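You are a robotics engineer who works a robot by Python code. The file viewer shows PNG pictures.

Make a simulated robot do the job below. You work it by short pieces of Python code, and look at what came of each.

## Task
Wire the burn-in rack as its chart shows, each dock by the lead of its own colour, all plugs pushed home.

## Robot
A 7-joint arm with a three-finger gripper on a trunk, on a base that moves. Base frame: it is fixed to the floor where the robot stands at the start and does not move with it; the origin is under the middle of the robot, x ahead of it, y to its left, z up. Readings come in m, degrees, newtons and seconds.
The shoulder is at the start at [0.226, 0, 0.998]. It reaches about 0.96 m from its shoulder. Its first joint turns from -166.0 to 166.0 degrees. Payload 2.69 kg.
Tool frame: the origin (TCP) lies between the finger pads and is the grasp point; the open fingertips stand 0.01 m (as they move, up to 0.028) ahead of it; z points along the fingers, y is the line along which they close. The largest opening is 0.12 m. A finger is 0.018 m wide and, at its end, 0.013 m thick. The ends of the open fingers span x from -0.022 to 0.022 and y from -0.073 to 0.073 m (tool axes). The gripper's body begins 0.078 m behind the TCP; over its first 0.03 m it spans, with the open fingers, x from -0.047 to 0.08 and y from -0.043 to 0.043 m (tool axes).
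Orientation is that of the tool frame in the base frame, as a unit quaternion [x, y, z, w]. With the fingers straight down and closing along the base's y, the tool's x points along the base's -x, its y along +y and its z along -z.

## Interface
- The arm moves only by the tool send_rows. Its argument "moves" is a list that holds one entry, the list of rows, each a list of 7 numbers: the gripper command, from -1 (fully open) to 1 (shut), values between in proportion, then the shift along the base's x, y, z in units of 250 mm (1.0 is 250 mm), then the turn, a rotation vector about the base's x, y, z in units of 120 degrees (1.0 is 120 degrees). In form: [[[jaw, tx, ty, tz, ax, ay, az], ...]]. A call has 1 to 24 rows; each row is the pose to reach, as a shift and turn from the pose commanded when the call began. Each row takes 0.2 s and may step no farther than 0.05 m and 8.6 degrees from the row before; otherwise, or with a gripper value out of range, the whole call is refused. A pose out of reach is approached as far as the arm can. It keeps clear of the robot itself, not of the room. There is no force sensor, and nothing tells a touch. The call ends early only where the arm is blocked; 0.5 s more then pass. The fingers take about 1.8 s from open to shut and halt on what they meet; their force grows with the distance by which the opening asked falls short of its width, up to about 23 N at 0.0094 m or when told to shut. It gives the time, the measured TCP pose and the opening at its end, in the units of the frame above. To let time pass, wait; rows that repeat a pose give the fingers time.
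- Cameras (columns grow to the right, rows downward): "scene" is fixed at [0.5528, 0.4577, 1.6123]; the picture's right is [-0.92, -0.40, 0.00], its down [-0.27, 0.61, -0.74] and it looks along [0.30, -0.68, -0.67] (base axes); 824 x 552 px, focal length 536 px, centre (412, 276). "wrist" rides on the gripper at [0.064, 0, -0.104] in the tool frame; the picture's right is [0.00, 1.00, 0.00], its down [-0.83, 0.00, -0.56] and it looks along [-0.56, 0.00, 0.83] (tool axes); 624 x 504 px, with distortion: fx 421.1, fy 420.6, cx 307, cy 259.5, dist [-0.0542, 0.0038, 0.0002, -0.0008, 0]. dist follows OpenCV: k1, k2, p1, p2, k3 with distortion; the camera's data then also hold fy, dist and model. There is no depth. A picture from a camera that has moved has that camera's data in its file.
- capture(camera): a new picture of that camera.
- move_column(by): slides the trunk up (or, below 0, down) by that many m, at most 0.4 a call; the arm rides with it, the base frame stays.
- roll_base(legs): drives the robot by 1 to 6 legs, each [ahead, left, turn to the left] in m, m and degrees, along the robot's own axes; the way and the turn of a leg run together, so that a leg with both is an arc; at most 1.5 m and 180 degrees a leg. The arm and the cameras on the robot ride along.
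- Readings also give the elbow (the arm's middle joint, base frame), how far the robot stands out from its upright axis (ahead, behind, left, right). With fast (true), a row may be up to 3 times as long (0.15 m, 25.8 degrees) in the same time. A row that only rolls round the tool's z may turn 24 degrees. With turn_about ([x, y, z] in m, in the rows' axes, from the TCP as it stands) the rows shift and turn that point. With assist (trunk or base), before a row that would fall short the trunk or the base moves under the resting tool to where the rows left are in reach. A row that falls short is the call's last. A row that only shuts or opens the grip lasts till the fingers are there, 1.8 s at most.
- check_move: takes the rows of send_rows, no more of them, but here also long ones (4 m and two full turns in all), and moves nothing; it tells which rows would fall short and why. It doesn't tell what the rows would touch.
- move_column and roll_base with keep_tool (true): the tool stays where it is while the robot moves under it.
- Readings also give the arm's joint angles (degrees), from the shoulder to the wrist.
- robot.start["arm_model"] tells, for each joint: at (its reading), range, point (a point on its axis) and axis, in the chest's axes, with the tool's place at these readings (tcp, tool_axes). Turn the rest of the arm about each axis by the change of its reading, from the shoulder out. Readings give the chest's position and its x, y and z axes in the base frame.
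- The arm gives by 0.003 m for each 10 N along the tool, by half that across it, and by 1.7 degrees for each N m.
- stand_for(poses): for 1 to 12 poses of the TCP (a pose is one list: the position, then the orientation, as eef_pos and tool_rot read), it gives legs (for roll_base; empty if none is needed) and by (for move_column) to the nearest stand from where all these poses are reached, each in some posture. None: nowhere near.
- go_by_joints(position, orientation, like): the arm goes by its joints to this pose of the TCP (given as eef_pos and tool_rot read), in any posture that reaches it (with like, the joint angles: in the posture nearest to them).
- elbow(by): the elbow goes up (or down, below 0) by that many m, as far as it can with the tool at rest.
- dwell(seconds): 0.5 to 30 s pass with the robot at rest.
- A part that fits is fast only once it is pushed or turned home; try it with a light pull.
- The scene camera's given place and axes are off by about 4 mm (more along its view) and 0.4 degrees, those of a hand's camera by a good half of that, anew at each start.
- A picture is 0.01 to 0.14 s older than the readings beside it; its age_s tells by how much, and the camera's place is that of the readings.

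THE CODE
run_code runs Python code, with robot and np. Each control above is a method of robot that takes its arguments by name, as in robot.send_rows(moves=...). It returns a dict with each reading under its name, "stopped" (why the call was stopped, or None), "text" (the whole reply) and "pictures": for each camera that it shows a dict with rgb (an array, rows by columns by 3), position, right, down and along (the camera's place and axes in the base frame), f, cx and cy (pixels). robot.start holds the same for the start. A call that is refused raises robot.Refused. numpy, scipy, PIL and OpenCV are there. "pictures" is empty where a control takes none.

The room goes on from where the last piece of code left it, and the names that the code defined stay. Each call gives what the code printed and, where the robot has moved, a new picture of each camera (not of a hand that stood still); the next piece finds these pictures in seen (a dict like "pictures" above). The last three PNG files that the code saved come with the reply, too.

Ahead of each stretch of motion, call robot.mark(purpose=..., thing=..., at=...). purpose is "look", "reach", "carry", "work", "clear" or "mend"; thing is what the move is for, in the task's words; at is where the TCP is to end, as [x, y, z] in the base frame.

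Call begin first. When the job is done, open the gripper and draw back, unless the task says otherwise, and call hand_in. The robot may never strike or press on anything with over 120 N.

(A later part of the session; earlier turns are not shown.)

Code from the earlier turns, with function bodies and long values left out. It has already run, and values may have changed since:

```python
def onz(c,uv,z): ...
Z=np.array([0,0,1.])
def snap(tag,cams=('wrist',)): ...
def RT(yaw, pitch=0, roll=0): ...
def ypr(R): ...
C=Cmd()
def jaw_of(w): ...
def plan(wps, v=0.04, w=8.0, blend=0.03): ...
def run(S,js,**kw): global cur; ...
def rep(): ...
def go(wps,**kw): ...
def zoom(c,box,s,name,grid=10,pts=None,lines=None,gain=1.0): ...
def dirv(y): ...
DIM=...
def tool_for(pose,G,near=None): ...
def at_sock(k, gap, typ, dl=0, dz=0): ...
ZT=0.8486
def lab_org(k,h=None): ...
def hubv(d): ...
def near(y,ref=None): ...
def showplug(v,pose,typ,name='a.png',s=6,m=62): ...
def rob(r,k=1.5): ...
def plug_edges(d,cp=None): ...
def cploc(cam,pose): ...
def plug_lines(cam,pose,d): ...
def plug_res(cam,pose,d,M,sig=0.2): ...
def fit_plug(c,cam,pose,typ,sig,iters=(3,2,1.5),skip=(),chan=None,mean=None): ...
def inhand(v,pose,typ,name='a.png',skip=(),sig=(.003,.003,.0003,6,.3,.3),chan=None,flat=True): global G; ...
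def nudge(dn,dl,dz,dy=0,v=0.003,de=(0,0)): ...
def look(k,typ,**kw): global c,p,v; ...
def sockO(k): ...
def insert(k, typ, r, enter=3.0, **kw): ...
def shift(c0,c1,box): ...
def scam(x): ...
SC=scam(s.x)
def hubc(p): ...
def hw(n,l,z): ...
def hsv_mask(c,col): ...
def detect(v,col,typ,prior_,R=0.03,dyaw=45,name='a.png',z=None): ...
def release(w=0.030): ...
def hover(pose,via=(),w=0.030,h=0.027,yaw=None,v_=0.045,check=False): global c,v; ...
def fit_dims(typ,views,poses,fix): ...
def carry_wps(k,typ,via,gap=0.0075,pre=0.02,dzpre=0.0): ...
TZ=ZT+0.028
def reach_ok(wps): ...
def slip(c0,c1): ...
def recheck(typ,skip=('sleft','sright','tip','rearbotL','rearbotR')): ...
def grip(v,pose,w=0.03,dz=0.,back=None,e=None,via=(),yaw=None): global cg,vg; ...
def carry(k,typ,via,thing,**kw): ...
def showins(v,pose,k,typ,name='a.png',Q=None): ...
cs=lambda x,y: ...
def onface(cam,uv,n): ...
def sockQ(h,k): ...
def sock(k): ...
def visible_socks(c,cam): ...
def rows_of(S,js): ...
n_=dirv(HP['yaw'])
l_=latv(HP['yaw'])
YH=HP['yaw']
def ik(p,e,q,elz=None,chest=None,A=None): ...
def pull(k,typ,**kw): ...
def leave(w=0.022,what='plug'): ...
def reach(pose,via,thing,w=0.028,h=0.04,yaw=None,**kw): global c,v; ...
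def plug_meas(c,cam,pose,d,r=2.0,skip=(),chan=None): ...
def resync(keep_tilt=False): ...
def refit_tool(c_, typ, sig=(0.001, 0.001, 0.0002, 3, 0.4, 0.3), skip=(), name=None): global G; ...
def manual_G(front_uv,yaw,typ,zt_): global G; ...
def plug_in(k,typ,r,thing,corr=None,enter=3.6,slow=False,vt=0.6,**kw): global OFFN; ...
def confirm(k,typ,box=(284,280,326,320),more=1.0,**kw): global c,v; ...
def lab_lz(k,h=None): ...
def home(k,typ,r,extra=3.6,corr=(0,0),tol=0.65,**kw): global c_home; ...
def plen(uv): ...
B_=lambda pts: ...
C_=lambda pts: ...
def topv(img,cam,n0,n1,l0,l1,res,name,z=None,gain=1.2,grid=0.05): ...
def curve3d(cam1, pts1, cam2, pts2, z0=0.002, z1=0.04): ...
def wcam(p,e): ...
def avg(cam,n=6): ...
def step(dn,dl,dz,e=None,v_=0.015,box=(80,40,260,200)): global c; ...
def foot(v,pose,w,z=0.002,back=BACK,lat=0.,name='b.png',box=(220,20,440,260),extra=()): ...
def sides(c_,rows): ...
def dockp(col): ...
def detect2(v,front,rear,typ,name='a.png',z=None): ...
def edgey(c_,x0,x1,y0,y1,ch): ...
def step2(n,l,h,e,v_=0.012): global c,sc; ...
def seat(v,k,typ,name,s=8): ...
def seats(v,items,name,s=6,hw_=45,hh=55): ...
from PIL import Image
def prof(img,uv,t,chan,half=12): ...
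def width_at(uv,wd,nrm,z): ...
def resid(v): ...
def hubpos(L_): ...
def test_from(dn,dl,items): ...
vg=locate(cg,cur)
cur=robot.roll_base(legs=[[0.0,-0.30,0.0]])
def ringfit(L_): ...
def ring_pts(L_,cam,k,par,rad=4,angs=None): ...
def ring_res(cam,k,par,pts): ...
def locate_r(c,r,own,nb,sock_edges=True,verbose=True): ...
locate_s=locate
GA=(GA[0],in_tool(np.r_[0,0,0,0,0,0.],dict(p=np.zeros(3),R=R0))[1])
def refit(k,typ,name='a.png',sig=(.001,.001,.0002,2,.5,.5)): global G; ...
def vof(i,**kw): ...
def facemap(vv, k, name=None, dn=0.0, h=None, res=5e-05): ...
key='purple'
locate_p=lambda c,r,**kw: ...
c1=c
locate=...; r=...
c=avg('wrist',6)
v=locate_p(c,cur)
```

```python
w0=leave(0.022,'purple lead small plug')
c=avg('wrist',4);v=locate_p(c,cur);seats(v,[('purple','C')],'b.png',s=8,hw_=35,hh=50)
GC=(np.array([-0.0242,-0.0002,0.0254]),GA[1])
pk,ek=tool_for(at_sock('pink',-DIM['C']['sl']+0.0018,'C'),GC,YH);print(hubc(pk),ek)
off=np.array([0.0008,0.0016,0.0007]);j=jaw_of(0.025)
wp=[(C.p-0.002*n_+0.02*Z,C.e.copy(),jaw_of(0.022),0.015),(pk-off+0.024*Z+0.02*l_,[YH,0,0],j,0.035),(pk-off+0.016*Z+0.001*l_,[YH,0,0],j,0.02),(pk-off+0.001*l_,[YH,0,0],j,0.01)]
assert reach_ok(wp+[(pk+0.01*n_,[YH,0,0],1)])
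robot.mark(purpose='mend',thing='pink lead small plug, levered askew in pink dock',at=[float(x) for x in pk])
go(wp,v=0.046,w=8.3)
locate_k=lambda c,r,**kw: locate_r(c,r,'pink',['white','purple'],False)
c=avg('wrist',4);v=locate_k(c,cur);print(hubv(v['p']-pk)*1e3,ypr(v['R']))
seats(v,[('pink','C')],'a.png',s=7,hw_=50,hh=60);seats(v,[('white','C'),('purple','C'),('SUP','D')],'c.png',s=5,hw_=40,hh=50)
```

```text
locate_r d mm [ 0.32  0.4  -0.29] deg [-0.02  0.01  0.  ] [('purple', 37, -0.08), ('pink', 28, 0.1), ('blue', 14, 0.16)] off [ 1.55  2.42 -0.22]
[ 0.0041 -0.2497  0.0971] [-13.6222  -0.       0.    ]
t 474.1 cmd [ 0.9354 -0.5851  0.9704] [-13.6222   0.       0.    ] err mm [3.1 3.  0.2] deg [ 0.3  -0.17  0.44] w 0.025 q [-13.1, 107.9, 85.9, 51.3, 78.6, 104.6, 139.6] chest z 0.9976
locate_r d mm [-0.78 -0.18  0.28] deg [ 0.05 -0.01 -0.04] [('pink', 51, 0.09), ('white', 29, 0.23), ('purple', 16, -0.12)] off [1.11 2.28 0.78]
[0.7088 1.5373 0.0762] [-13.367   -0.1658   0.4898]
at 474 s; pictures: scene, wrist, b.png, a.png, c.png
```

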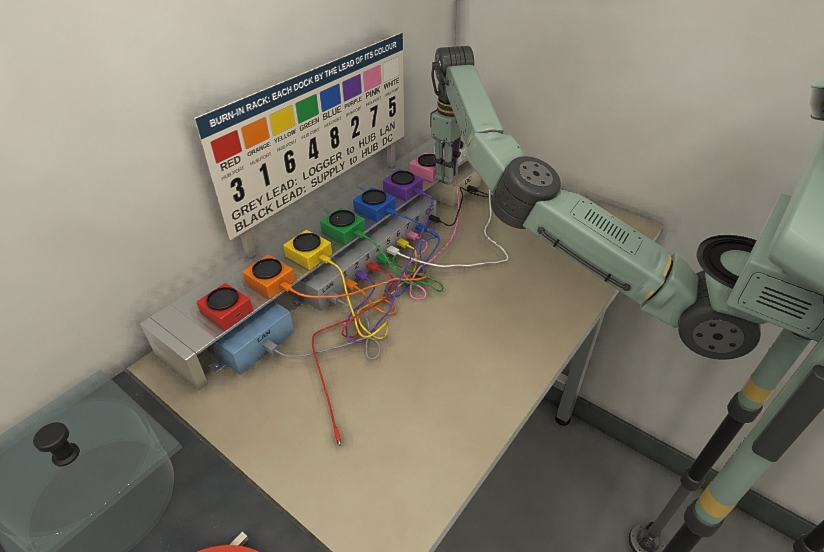

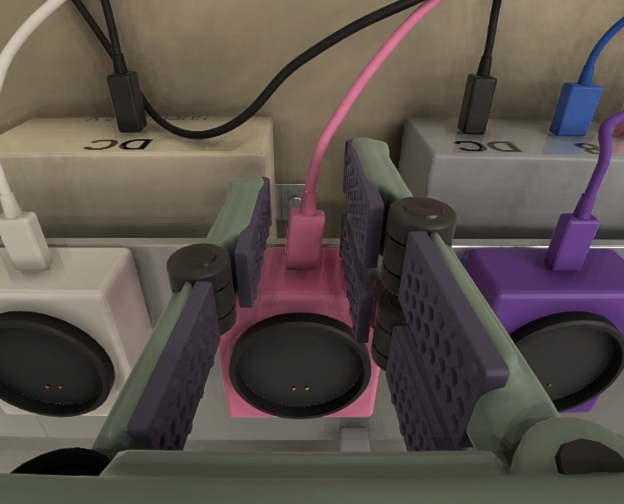

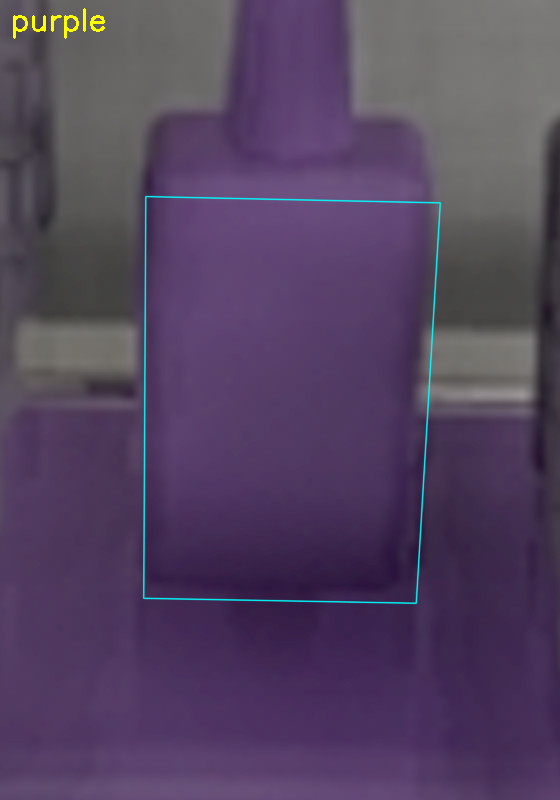

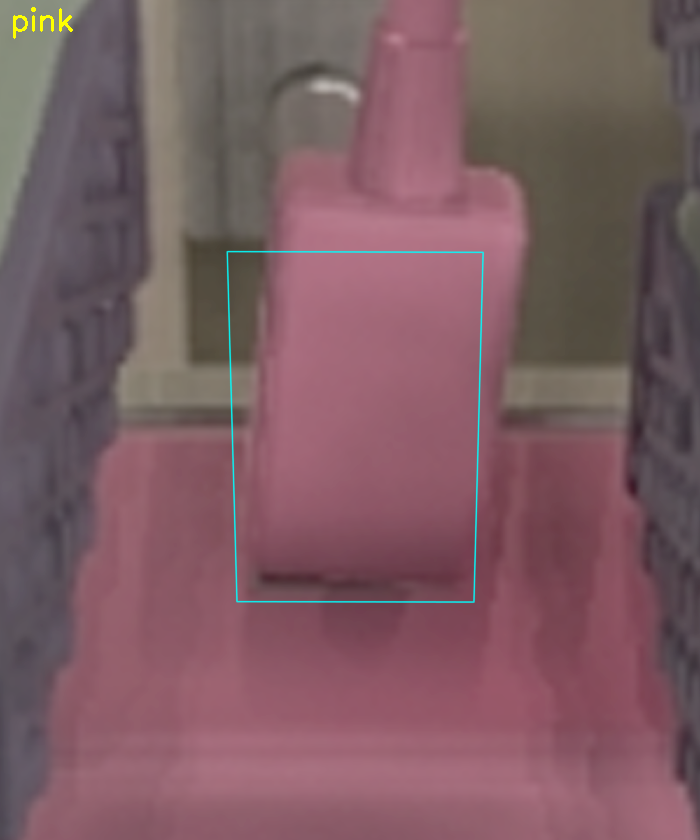

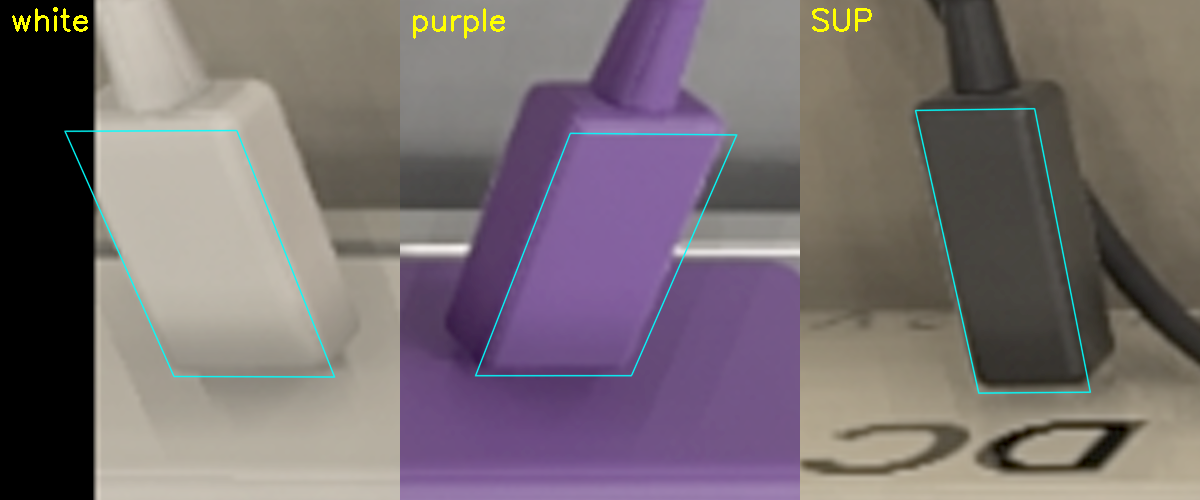

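```python
run(np.r_[[np.r_[C.p-0.0013*l_,C.e]],[np.r_[C.p-0.0013*l_,C.e]]],[C.jaw,1.0]);rep()
c=snap('so');v=locate_k(c,cur);c0=c;OFFN=hubv(v['p']-C.p)[0]*1e3-0.2;print(hubv(v['p']-pk)*1e3)
lat=hubv(v['p']-pk)[1]*1e3
nudge(5.4,-np.clip(lat,-0.8,0.8)-0.2,0.2,v=0.003);c=avg('wrist',4);v=locate_k(c,cur)
print('force',round(-(hubv(v['p']-C.p)[0]*1e3-OFFN)/0.15),'face shift',np.round(shift(c0,c,(284,300,326,330)),2),'plug shift',np.round(shift(c0,c,(290,185,322,222)),2))
Image.fromarray(np.hstack([zoom(x,(280,185,332,325),7,None,grid=10,gain=1.6) for x in (c0,c)])).save('a.png')
```

```text
t 475.0 cmd [ 0.9351 -0.5863  0.9704] [-13.6222   0.       0.    ] err mm [1.7 1.5 0.2] deg [ 0.3  -0.17  0.44] w 0.0131 q [-13.0, 107.9, 85.9, 51.2, 78.6, 104.6, 139.5] chest z 0.9976
locate_r d mm [-0.26  0.19  0.13] deg [ 0.02 -0.01 -0.02] [('pink', 40, -0.1), ('white', 31, 0.29), ('purple', 15, 0.1)] off [0.74 2.37 0.73]
[0.3428 0.3249 0.0297]
t 475.9 cmd [ 0.9402 -0.5881  0.9706] [-13.6222   0.       0.    ] err mm [-3.3  3.3  0.7] deg [ 0.42 -0.99  0.58] w 0.0131 q [-11.6, 107.8, 86.3, 48.8, 78.6, 105.5, 140.6] chest z 0.9977
locate_r d mm [-0.86  0.27  0.03] deg [ 0.03 -0.01 -0.05] [('pink', 40, -0.1), ('white', 31, 0.33), ('purple', 15, 0.1)] off [-3.61  2.08  1.06]
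force 28 face shift [ 0.54 -2.11] plug shift [-0.38  0.76]
at 476 s; pictures: scene, wrist, a.png
```

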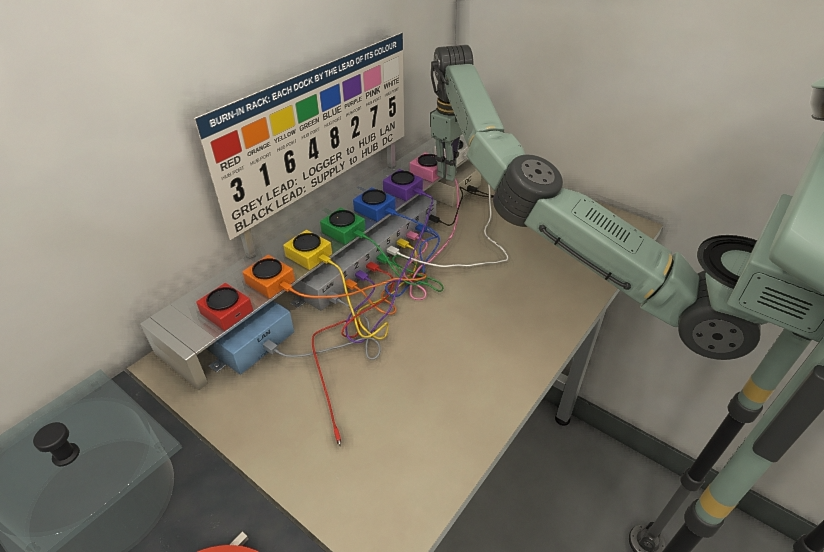

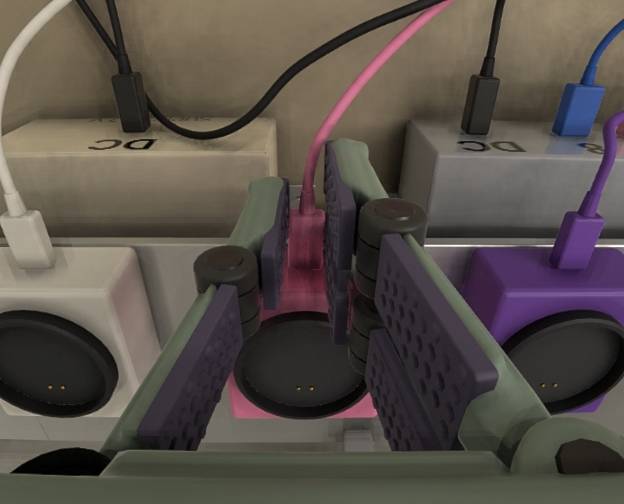

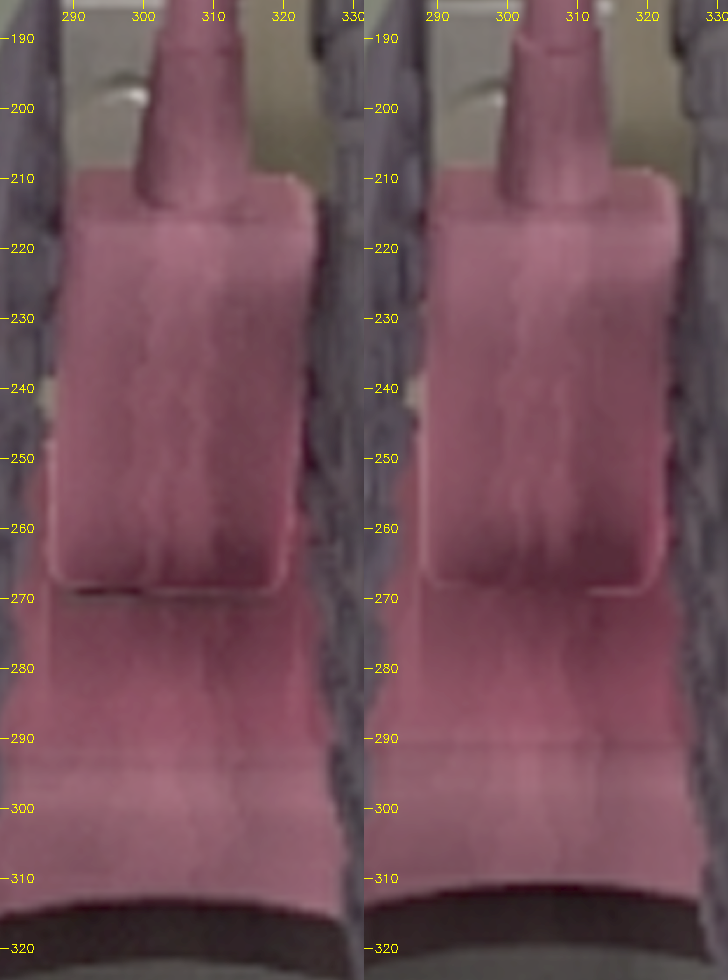

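```python
c1=c;lag=hubv(v['p']-C.p)[0]*1e3-OFFN;nudge(lag-1.0,0,0,v=0.004);c=snap('so');v=locate_k(c,cur);c2=c
print('pull',round((hubv(v['p']-C.p)[0]*1e3-OFFN)/0.15),'face shift',np.round(shift(c1,c,(284,300,326,330)),2))
w0=leave(0.022,'pink lead small plug')
c=avg('wrist',6);v=locate_k(c,cur);seats(v,[('pink','C')],'a.png',s=7,hw_=40,hh=55)
Image.fromarray(np.hstack([zoom(x,(280,185,332,325),7,None,grid=10,gain=1.6) for x in (c2,c)])).save('b.png')
s_=avg('scene',8);zoom(s_,(290,270,420,460),6,'c.png',grid=10,gain=1.2)
```

```text
t 476.6 cmd [ 0.9352 -0.5869  0.9706] [-13.6222   0.       0.    ] err mm [1.4 2.1 0.3] deg [ 0.41 -0.18  0.56] w 0.0131 q [-12.7, 107.9, 86.0, 51.0, 78.7, 104.6, 139.4] chest z 0.9993
locate_r d mm [-0.1  -0.47 -0.31] deg [-0.02  0.   -0.01] [('pink', 36, -0.06), ('white', 31, 0.18), ('purple', 15, 0.18)] off [1.28 2.06 0.54]
pull 5 face shift [0.08 0.16]
locate_r d mm [-0.21 -0.77 -0.69] deg [-0.03  0.01 -0.  ] [('pink', 43, 0.02), ('white', 32, 0.14), ('purple', 15, 0.15)] off [0.67 1.06 0.57]
at 477 s; pictures: scene, wrist, a.png, b.png, c.png
```

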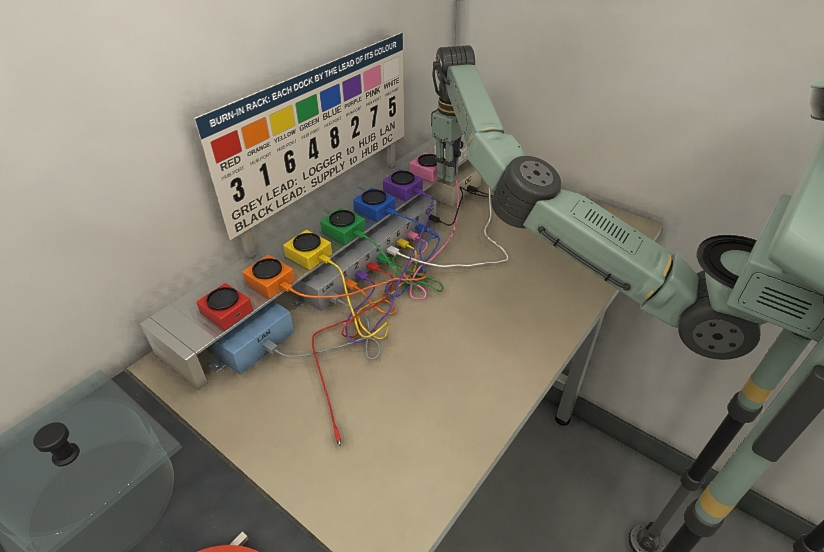

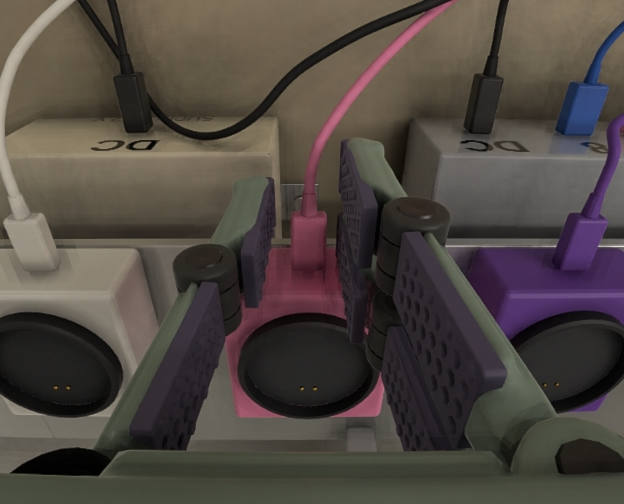

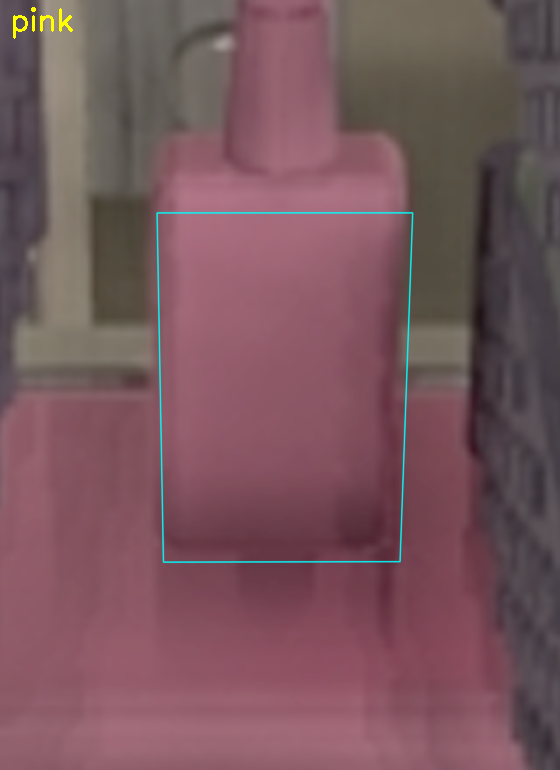

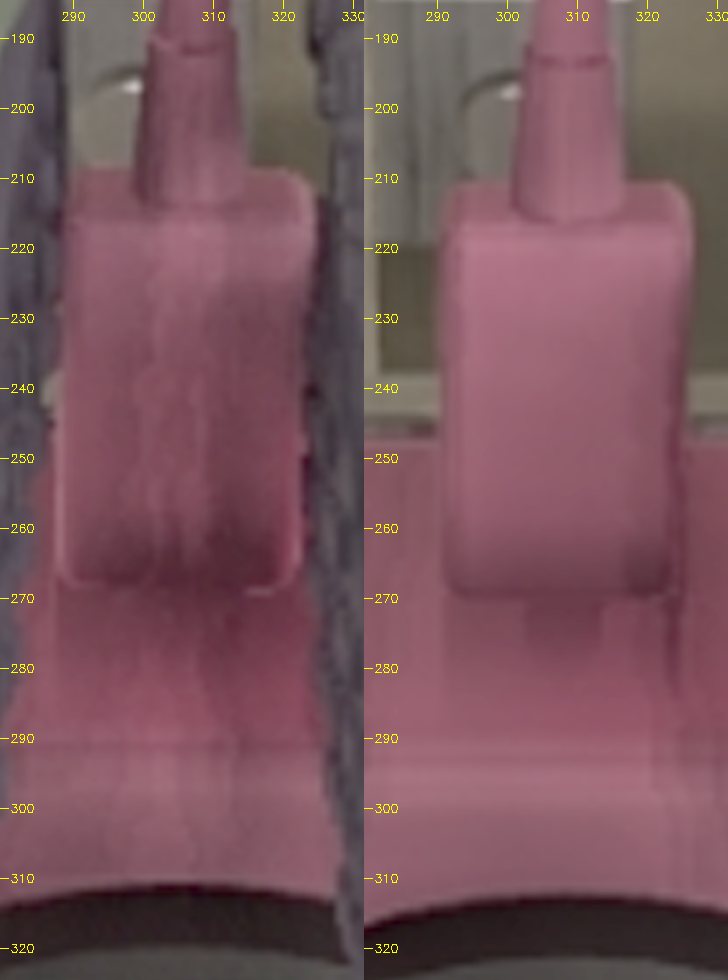

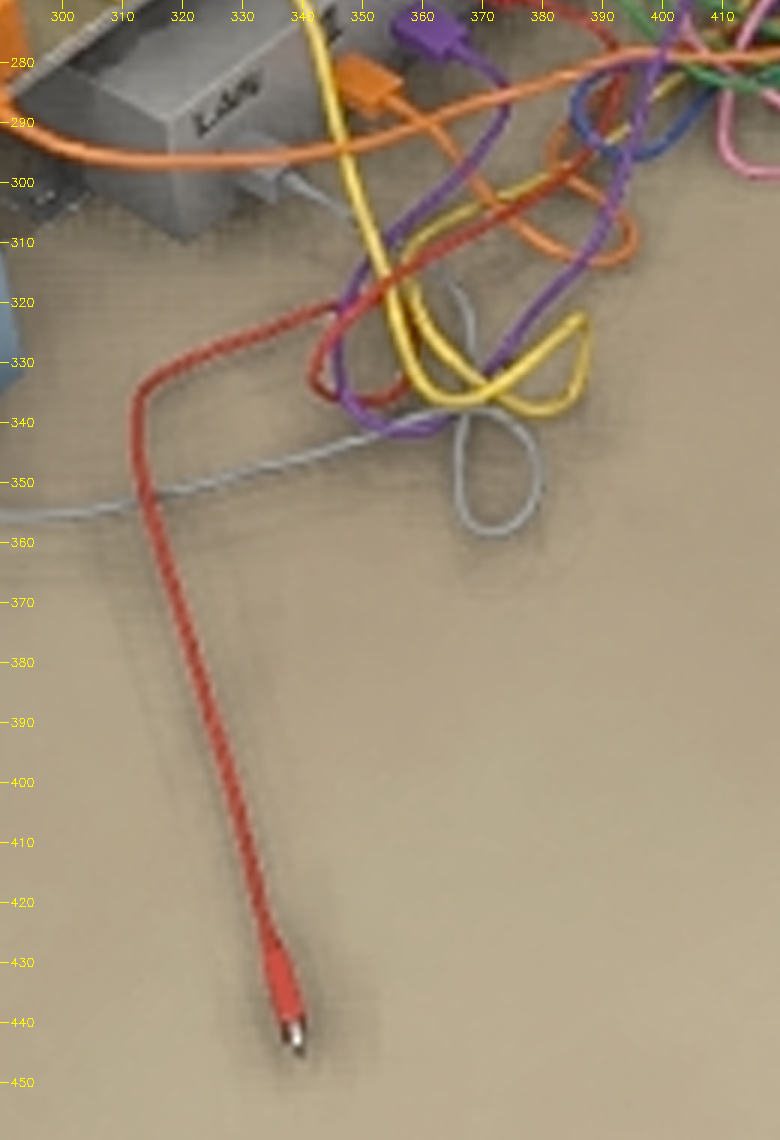

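```python
wp=[w0,(hw(-0.035,-0.245,TZ+0.135),[YH,0,0],jaw_of(0.025),0.025)]
assert reach_ok(wp)
go(wp)
robot.mark(purpose='reach',thing='red lead small plug',at=[float(x) for x in hw(-0.225,0.38,TZ)])
cur=robot.roll_base(legs=[[0.0,0.305,0.0]]);print(cur['stopped'],cur['robot x, y, heading'],hubc(np.array(cur['chest position'])))
c=resync();c=avg('wrist',8);v=locate(c,cur,ks=[],labs=['LAN','1','2','4','5','6','7']);resid(v)
seats(v,[('blue','C'),('green','C'),('yellow','C')],'a.png',s=7,hw_=32,hh=40)
seats(v,[('5','A'),('4','A'),('3','A'),('2','A'),('1','A'),('LAN','R')],'b.png',s=5,hw_=26,hh=36)
```

```text
t 478.6 cmd [ 0.8991 -0.5707  1.0116] [-13.6222   0.       0.    ] err mm [ 4.   1.7 -0.4] deg [0.07 0.03 0.7 ] w 0.0248 q [-18.3, 111.4, 82.2, 60.4, 75.0, 107.3, 134.2] chest z 0.9993
None [0.2172, 0.0676, -13.6] [-0.7235  0.2142  0.124 ]
resync [ 0.9739 -0.2699  1.0109] [-13.5531  -0.0811   0.6827] [0.2172, 0.0676, -13.6] [-0.0331  0.0649  0.1369]
locate [] ['4', '5', '6'] d mm [ 0.17 -0.44  0.94] deg [-0.01 -0.   -0.  ] rms 0.14 off [0.67 1.36 0.94]
[]
['4', '5', '6'] [ 0.1  0.2  0.1 -0.1 -0.2 -0. ]
at 482 s; pictures: scene, wrist, a.png, b.png
```

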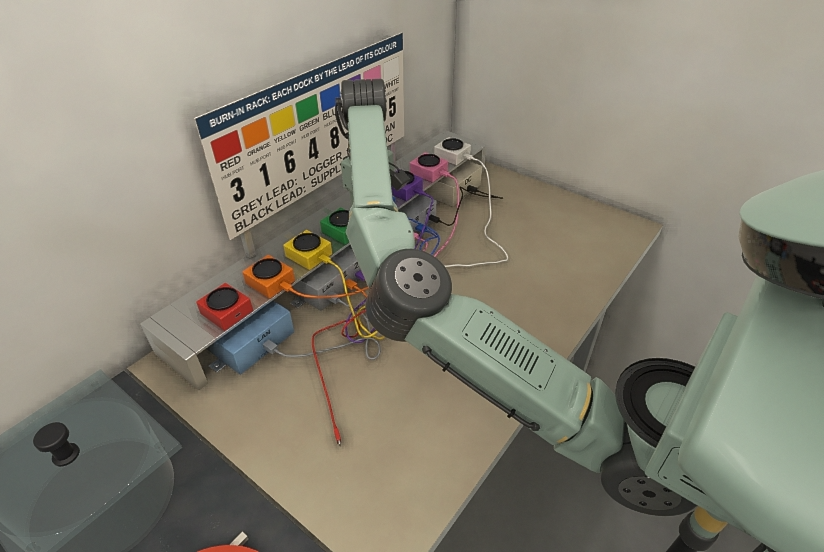

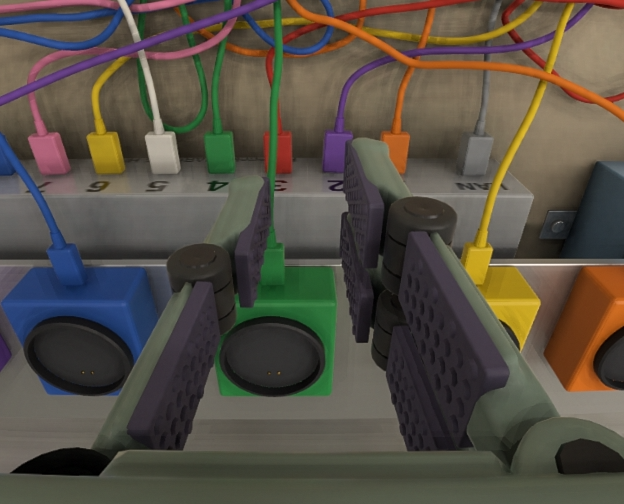

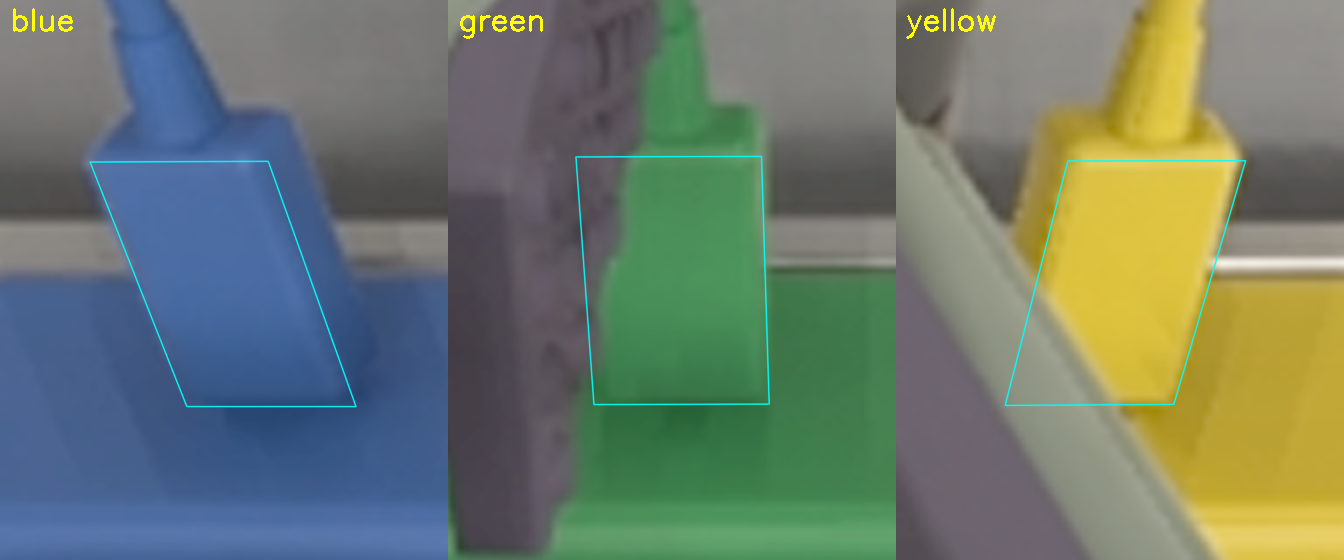

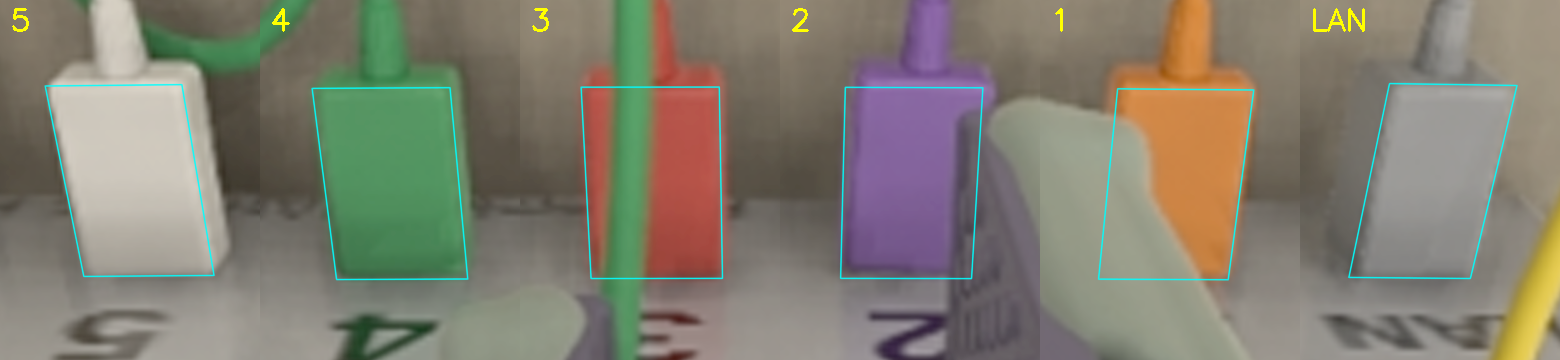

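```python
q=onz(SC,[(338.4,439.0),(335.2,427.8)],ZT+0.0124);dd=q[0]-q[1];yr=np.degrees(np.arctan2(dd[1],dd[0]));print(hubc(q[0]),hubc(q[1]),np.linalg.norm(dd),yr)
m=q.mean(0)+dirv(yr)*DIM['C']['L']/2
pose=np.r_[m[0],m[1],ZT+0.0062,yr,0,0];pose[:3]+=0.009*dirv(yr)
j=jaw_of(0.022)
via0=[(hw(-0.11,0.20,TZ+0.135),[45,0,0],j),(hw(-0.20,0.35,TZ+0.09),[115,0,0],j)]
reach(pose,via0,'red lead small plug',w=0.022,h=0.03,yaw=yr)
zoom(c,(240,100,380,280),5,'a.png',grid=10,gain=1.3)
```

```text
[-0.2317  0.3856 -0.013 ] [-0.2138  0.3742 -0.013 ] 0.021252200291909603 133.94337356702243
t 486.7 cmd [0.8663 0.0758 0.9072] [133.9434   0.       0.    ] err mm [-0.8  1.  -0.5] deg [ 0.01 -0.22  0.53] w 0.0215 q [-81.9, 109.9, 80.6, 112.3, 67.5, 90.5, 0.2] chest z 0.9973
locate [] [] d mm [0. 0. 0.] deg [0. 0. 0.] rms 0.0 off [-0.65  0.92  0.41]
at 487 s; pictures: scene, wrist, a.png
```

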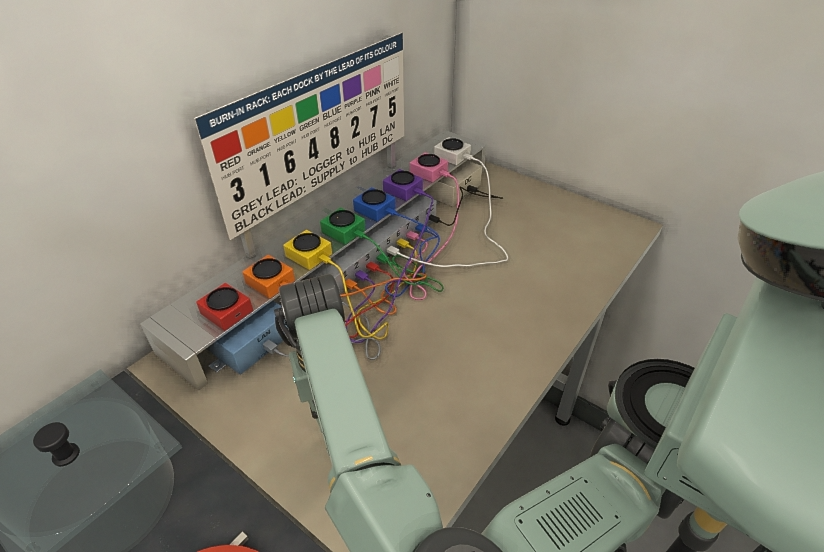

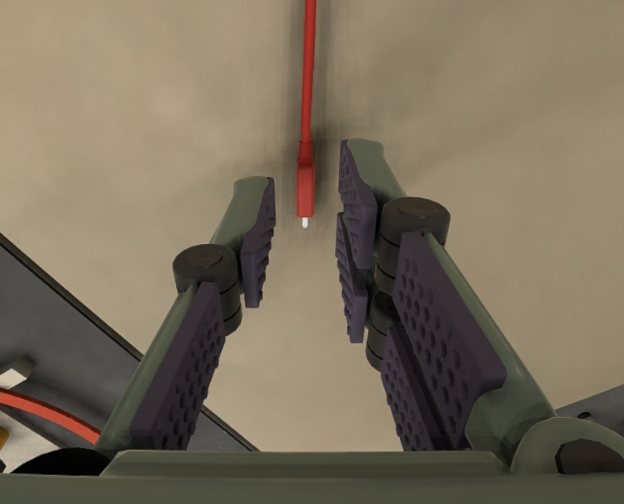

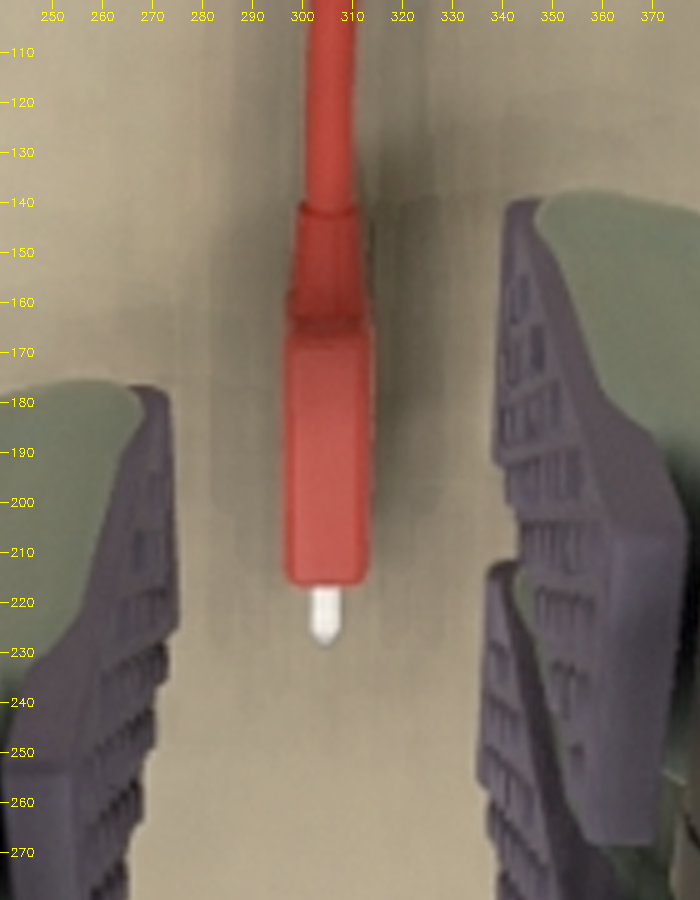

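```python
pg=C.p.copy();pg[2]=TZ+0.002
S,js=plan([(pg,C.e.copy(),C.jaw,0.013)]);S=np.vstack([S,S[-1]]);js=js+[1.0];run(S,js);rep()
robot.mark(purpose='work',thing='draw the red lead out so that its plug lies flat',at=[float(x) for x in hw(-0.385,0.455,TZ+0.01)])
wp=[(C.p+0.012*Z+0.004*dirv(134),[134,0,0],1,0.02),(hw(-0.335,0.435,TZ+0.016),[132,0,0],1,0.03)]
assert reach_ok(wp+[(hw(-0.40,0.465,TZ+0.004),[128,0,0],1)])
go(wp)
s_=avg('scene',4);zoom(s_,(280,260,440,420),6,'c.png',grid=10,gain=1.2)
```

```text
t 488.6 cmd [0.8663 0.0758 0.8786] [133.9434   0.       0.    ] err mm [-0.5  2.8  1.2] deg [ 0.16 -0.22  0.53] w 0.0072 q [-81.7, 108.2, 83.5, 113.7, 70.2, 88.3, -0.5] chest z 0.9973
t 490.5 cmd [0.7677 0.1608 0.8926] [132.   0.   0.] err mm [ 0.2  1.3 -0.4] deg [-0.05 -0.22  0.78] w 0.0072 q [-104.4, 105.8, 75.6, 126.3, 68.0, 91.8, 10.2] chest z 0.9973
at 490 s; pictures: scene, wrist, c.png
```

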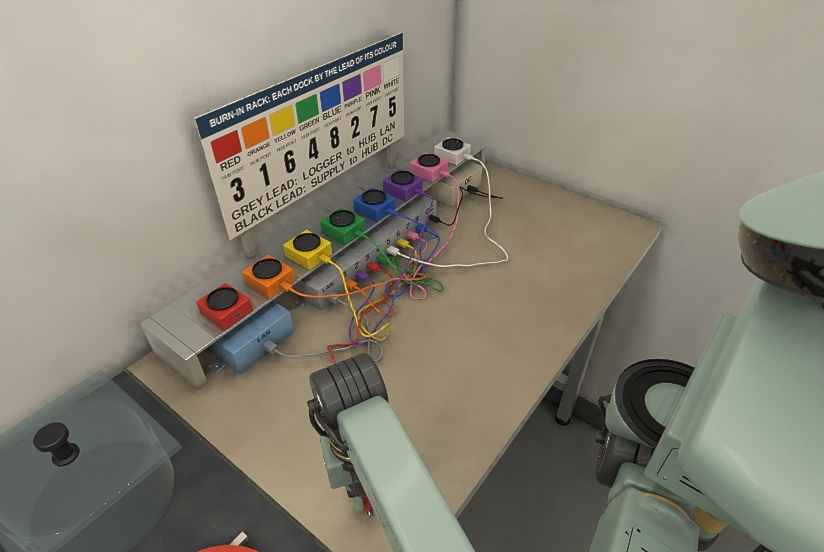

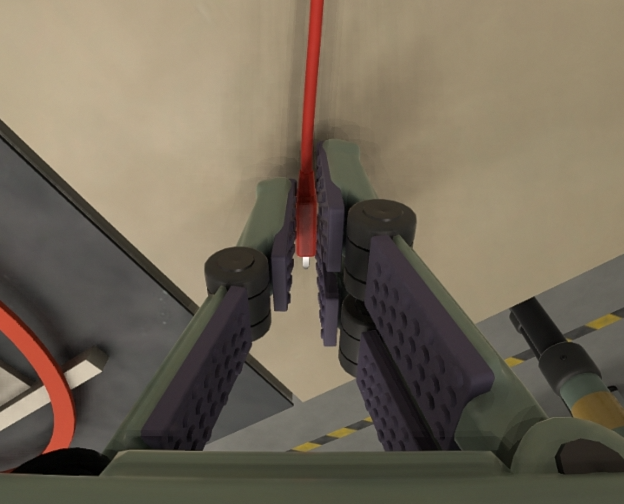

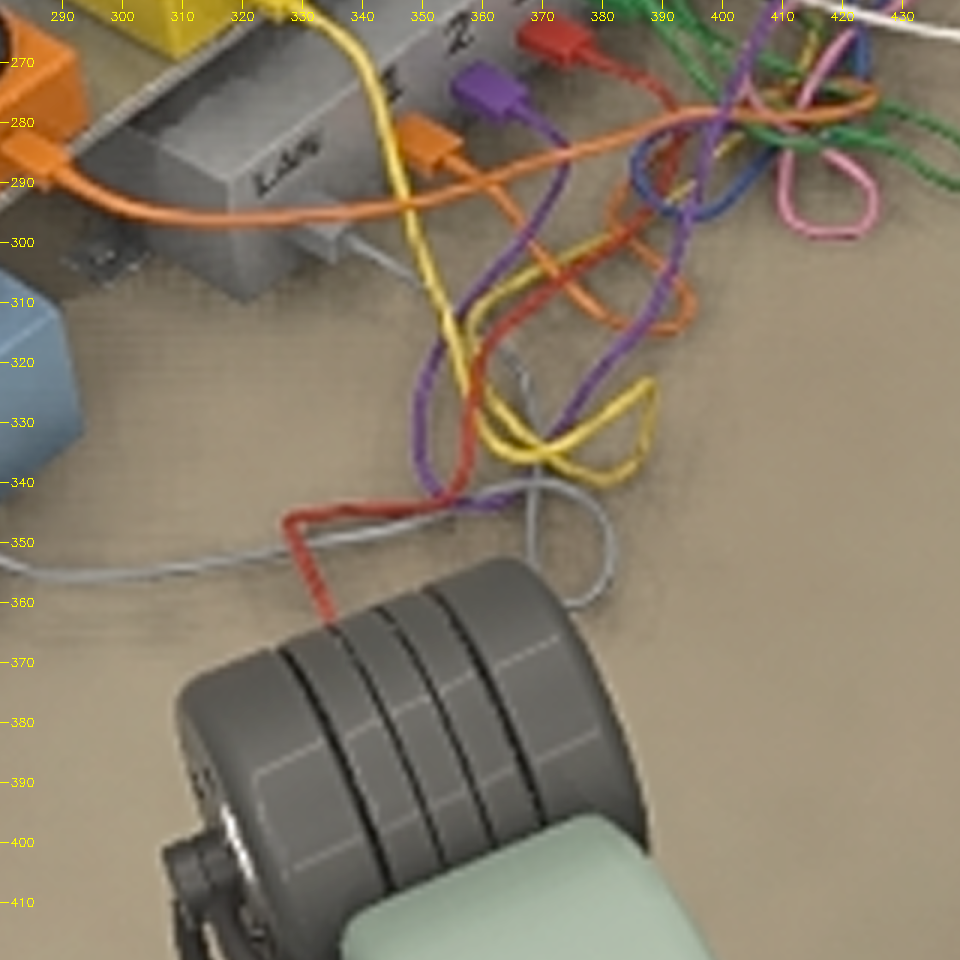

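```python
e=np.array([131,0,30.]);zt=RT(*e).apply([0,0,1]);print(hubv(zt))
ctr=hw(-0.325,0.425,ZT+0.017);p_=ctr-0.025*zt
wp=[(p_,e,1,0.02)]
assert reach_ok(wp)
go(wp,w=8.3)
s_=avg('scene',3);zoom(s_,(280,280,440,440),5,'a.png',grid=10,gain=1.2)
```

```text
[-0.2895 -0.4077 -0.866 ]
t 491.9 cmd [0.7845 0.157  0.8873] [131.   0.  30.] err mm [ 1.3  1.6 -0.5] deg [-0.08 -0.22  0.63] w 0.0072 q [-93.4, 101.5, 85.7, 103.8, 49.4, 103.2, 20.9] chest z 1.0004
at 492 s; pictures: scene, wrist, a.png
```

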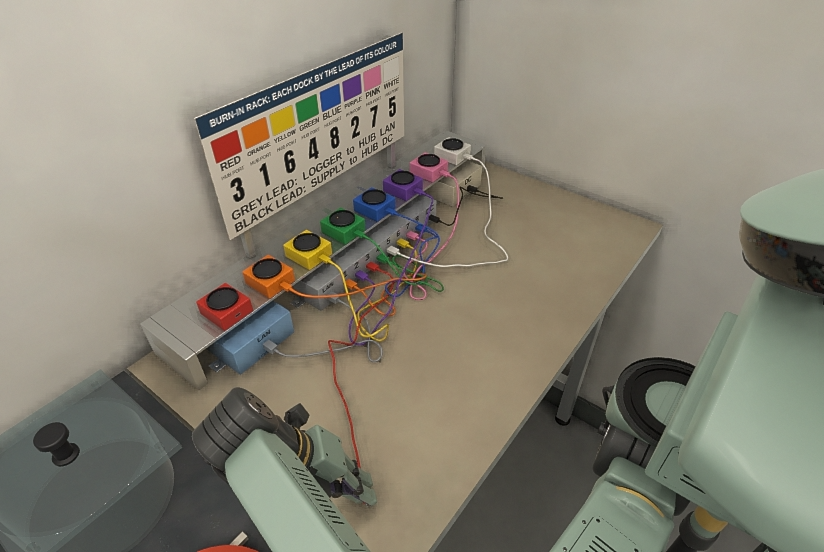

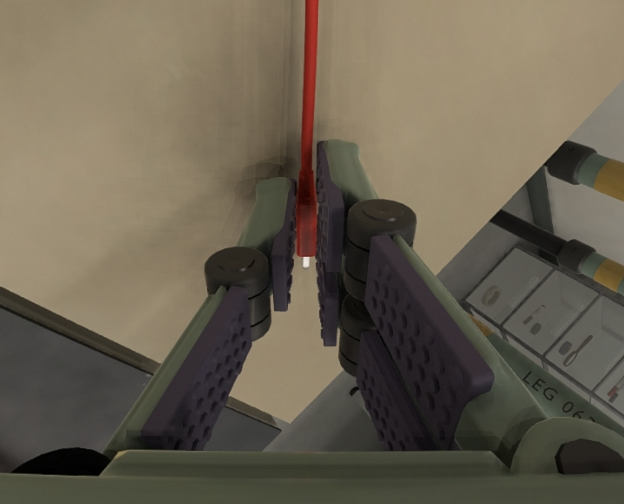

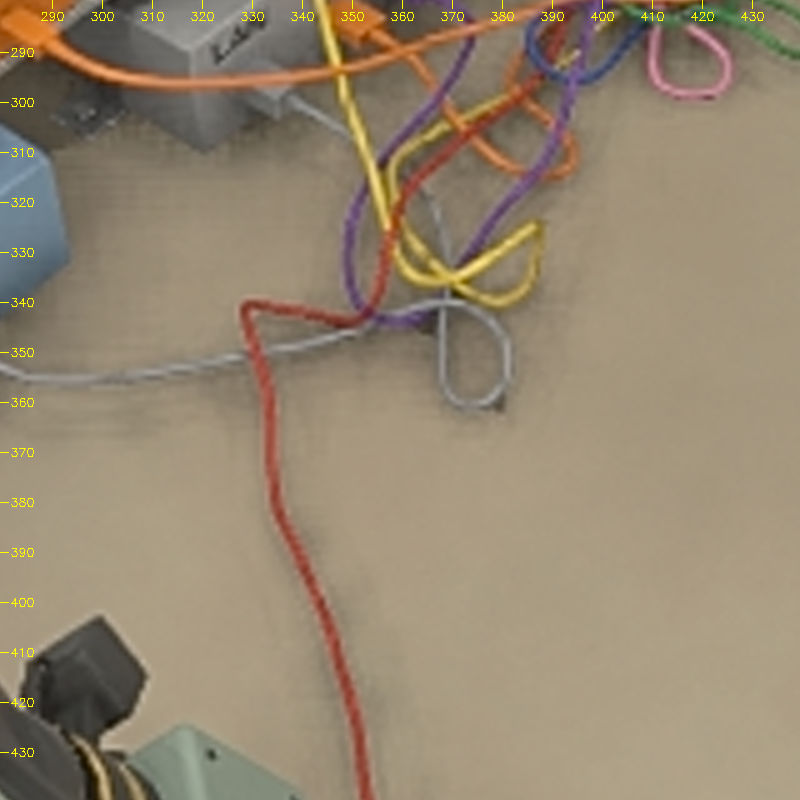

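```python
robot.mark(purpose='clear',thing='red lead small plug',at=[float(x) for x in hw(-0.305,0.41,TZ+0.04)])
release(0.019)
go([(C.p-0.018*zt+0.004*Z,[131,0,27],jaw_of(0.025),0.02),(hw(-0.305,0.408,TZ+0.04),[131,0,0],jaw_of(0.025),0.03)],w=8.3)
c=avg('wrist',4);v=locate(c,cur);zoom(c,(200,60,420,300),4,'a.png',grid=20,gain=1.3)
s_=avg('scene',3);zoom(s_,(280,280,440,440),5,'b.png',grid=10,gain=1.2)
```

```text
t 494.2 cmd [0.7905 0.1275 0.9166] [131.   0.   0.] err mm [1.9 1.  1.7] deg [-0.18 -0.19  0.42] w 0.0253 q [-97.9, 109.2, 74.3, 123.0, 65.0, 91.9, 7.4] chest z 0.9977
locate [] [] d mm [0. 0. 0.] deg [0. 0. 0.] rms 0.0 off [1.68 2.   1.2 ]
at 495 s; pictures: scene, wrist, a.png, b.png
```

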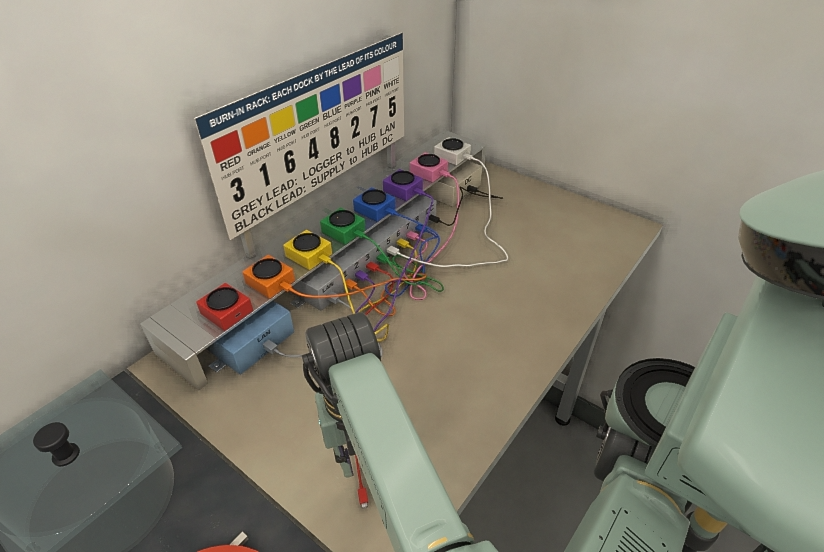

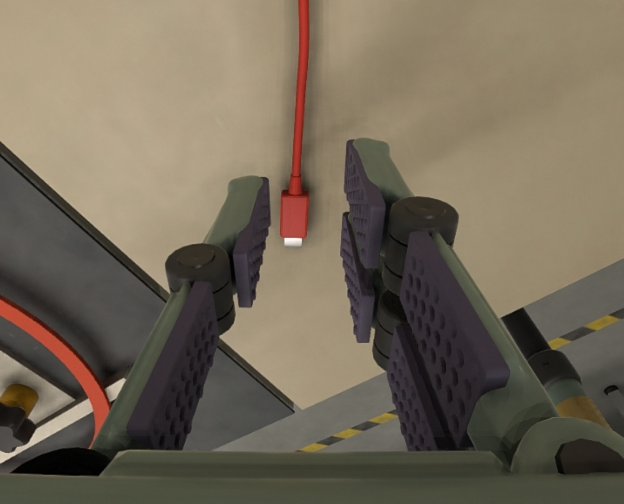

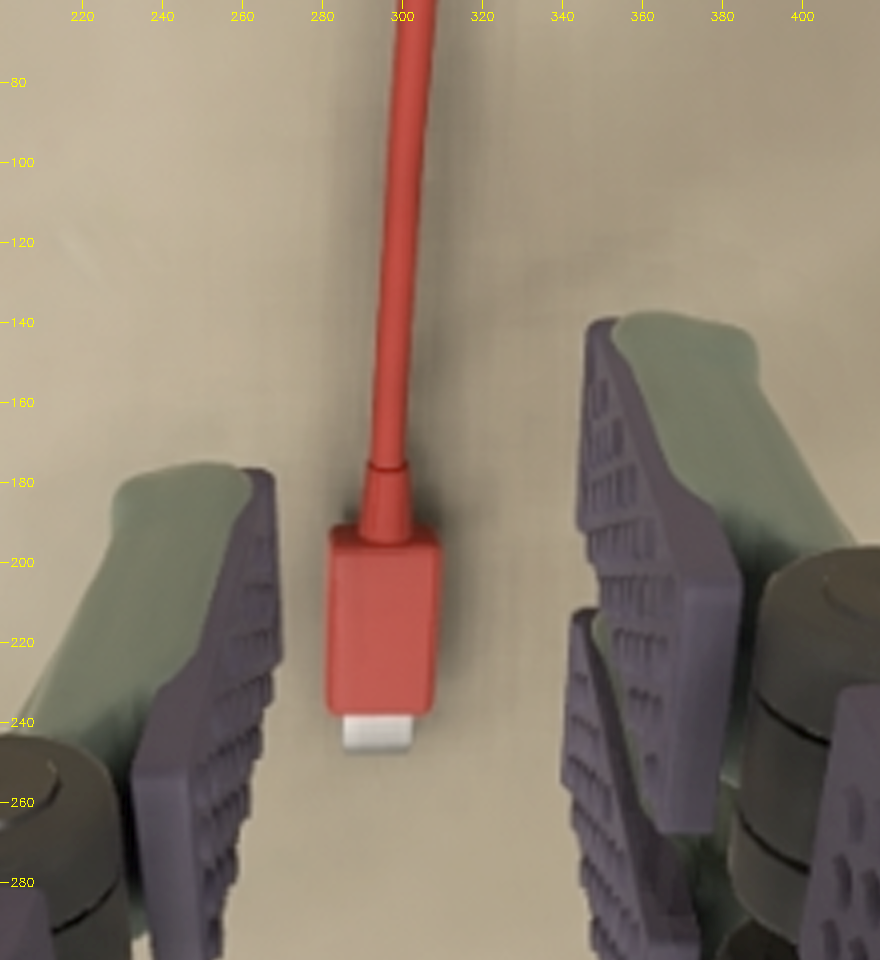

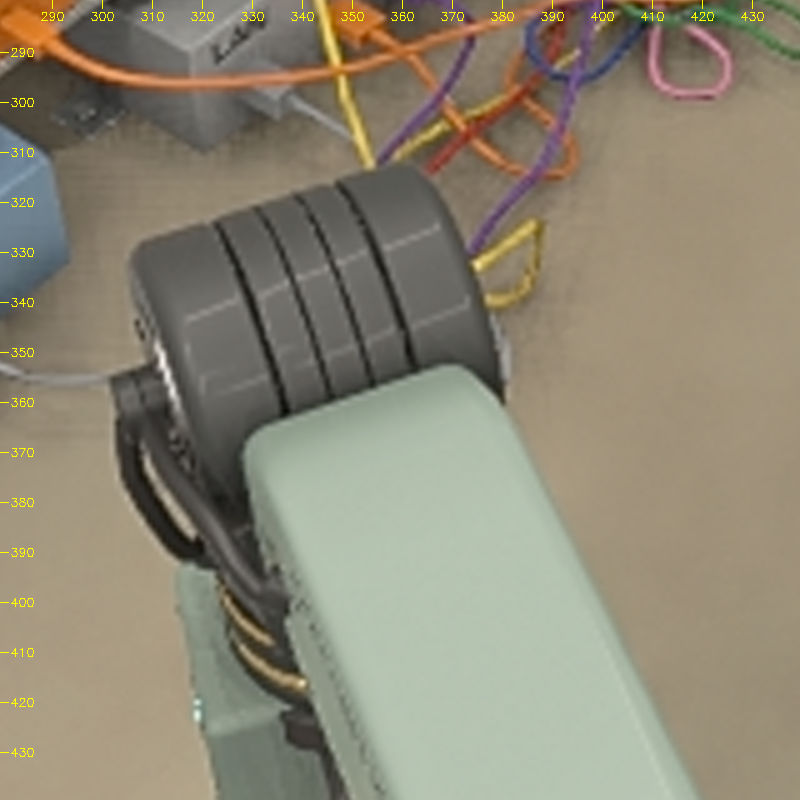

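```python
pose=detect2(v,(294.5,238),(295.5,196),'C')
p_,e_=fit_plug(v['c'],v['cam'],pose,'C',[.003,.003,.0005,4,6,8],iters=(2,1.5));print(p_,p_[2]-ZT,e_)
if abs(p_[4])<3 and abs(p_[5])<8:
    grip(v,pose,0.025,dz=-0.0008)
    pz=inhand(vg,pose,'C','b.png')
```

```text
fit 1.57 [  0.7734   0.1587   0.852  128.4092  -0.103   -0.0644] hub [-0.3289  0.4343]
[  0.7737   0.1587   0.8518 127.8875  -2.6553  -1.0069] 0.0031897235492891474 1.7041719128540989
t 496.5 cmd [0.787  0.1382 0.8758] [128.4092   0.       0.    ] err mm [2.1 1.5 1.6] deg [-0.21 -0.2   0.16] w 0.0129 q [-99.3, 106.0, 78.7, 125.7, 70.3, 89.4, 10.1] chest z 0.9977
locate [] [] d mm [0. 0. 0.] deg [0. 0. 0.] rms 0.0 off [1.52 2.32 1.97]
in hand [-23.69  -0.18  25.68] ypr [ 0.09  0.   -0.26] z 0.0034 fit 1.73
at 497 s; pictures: scene, wrist, a.png, b.png
```

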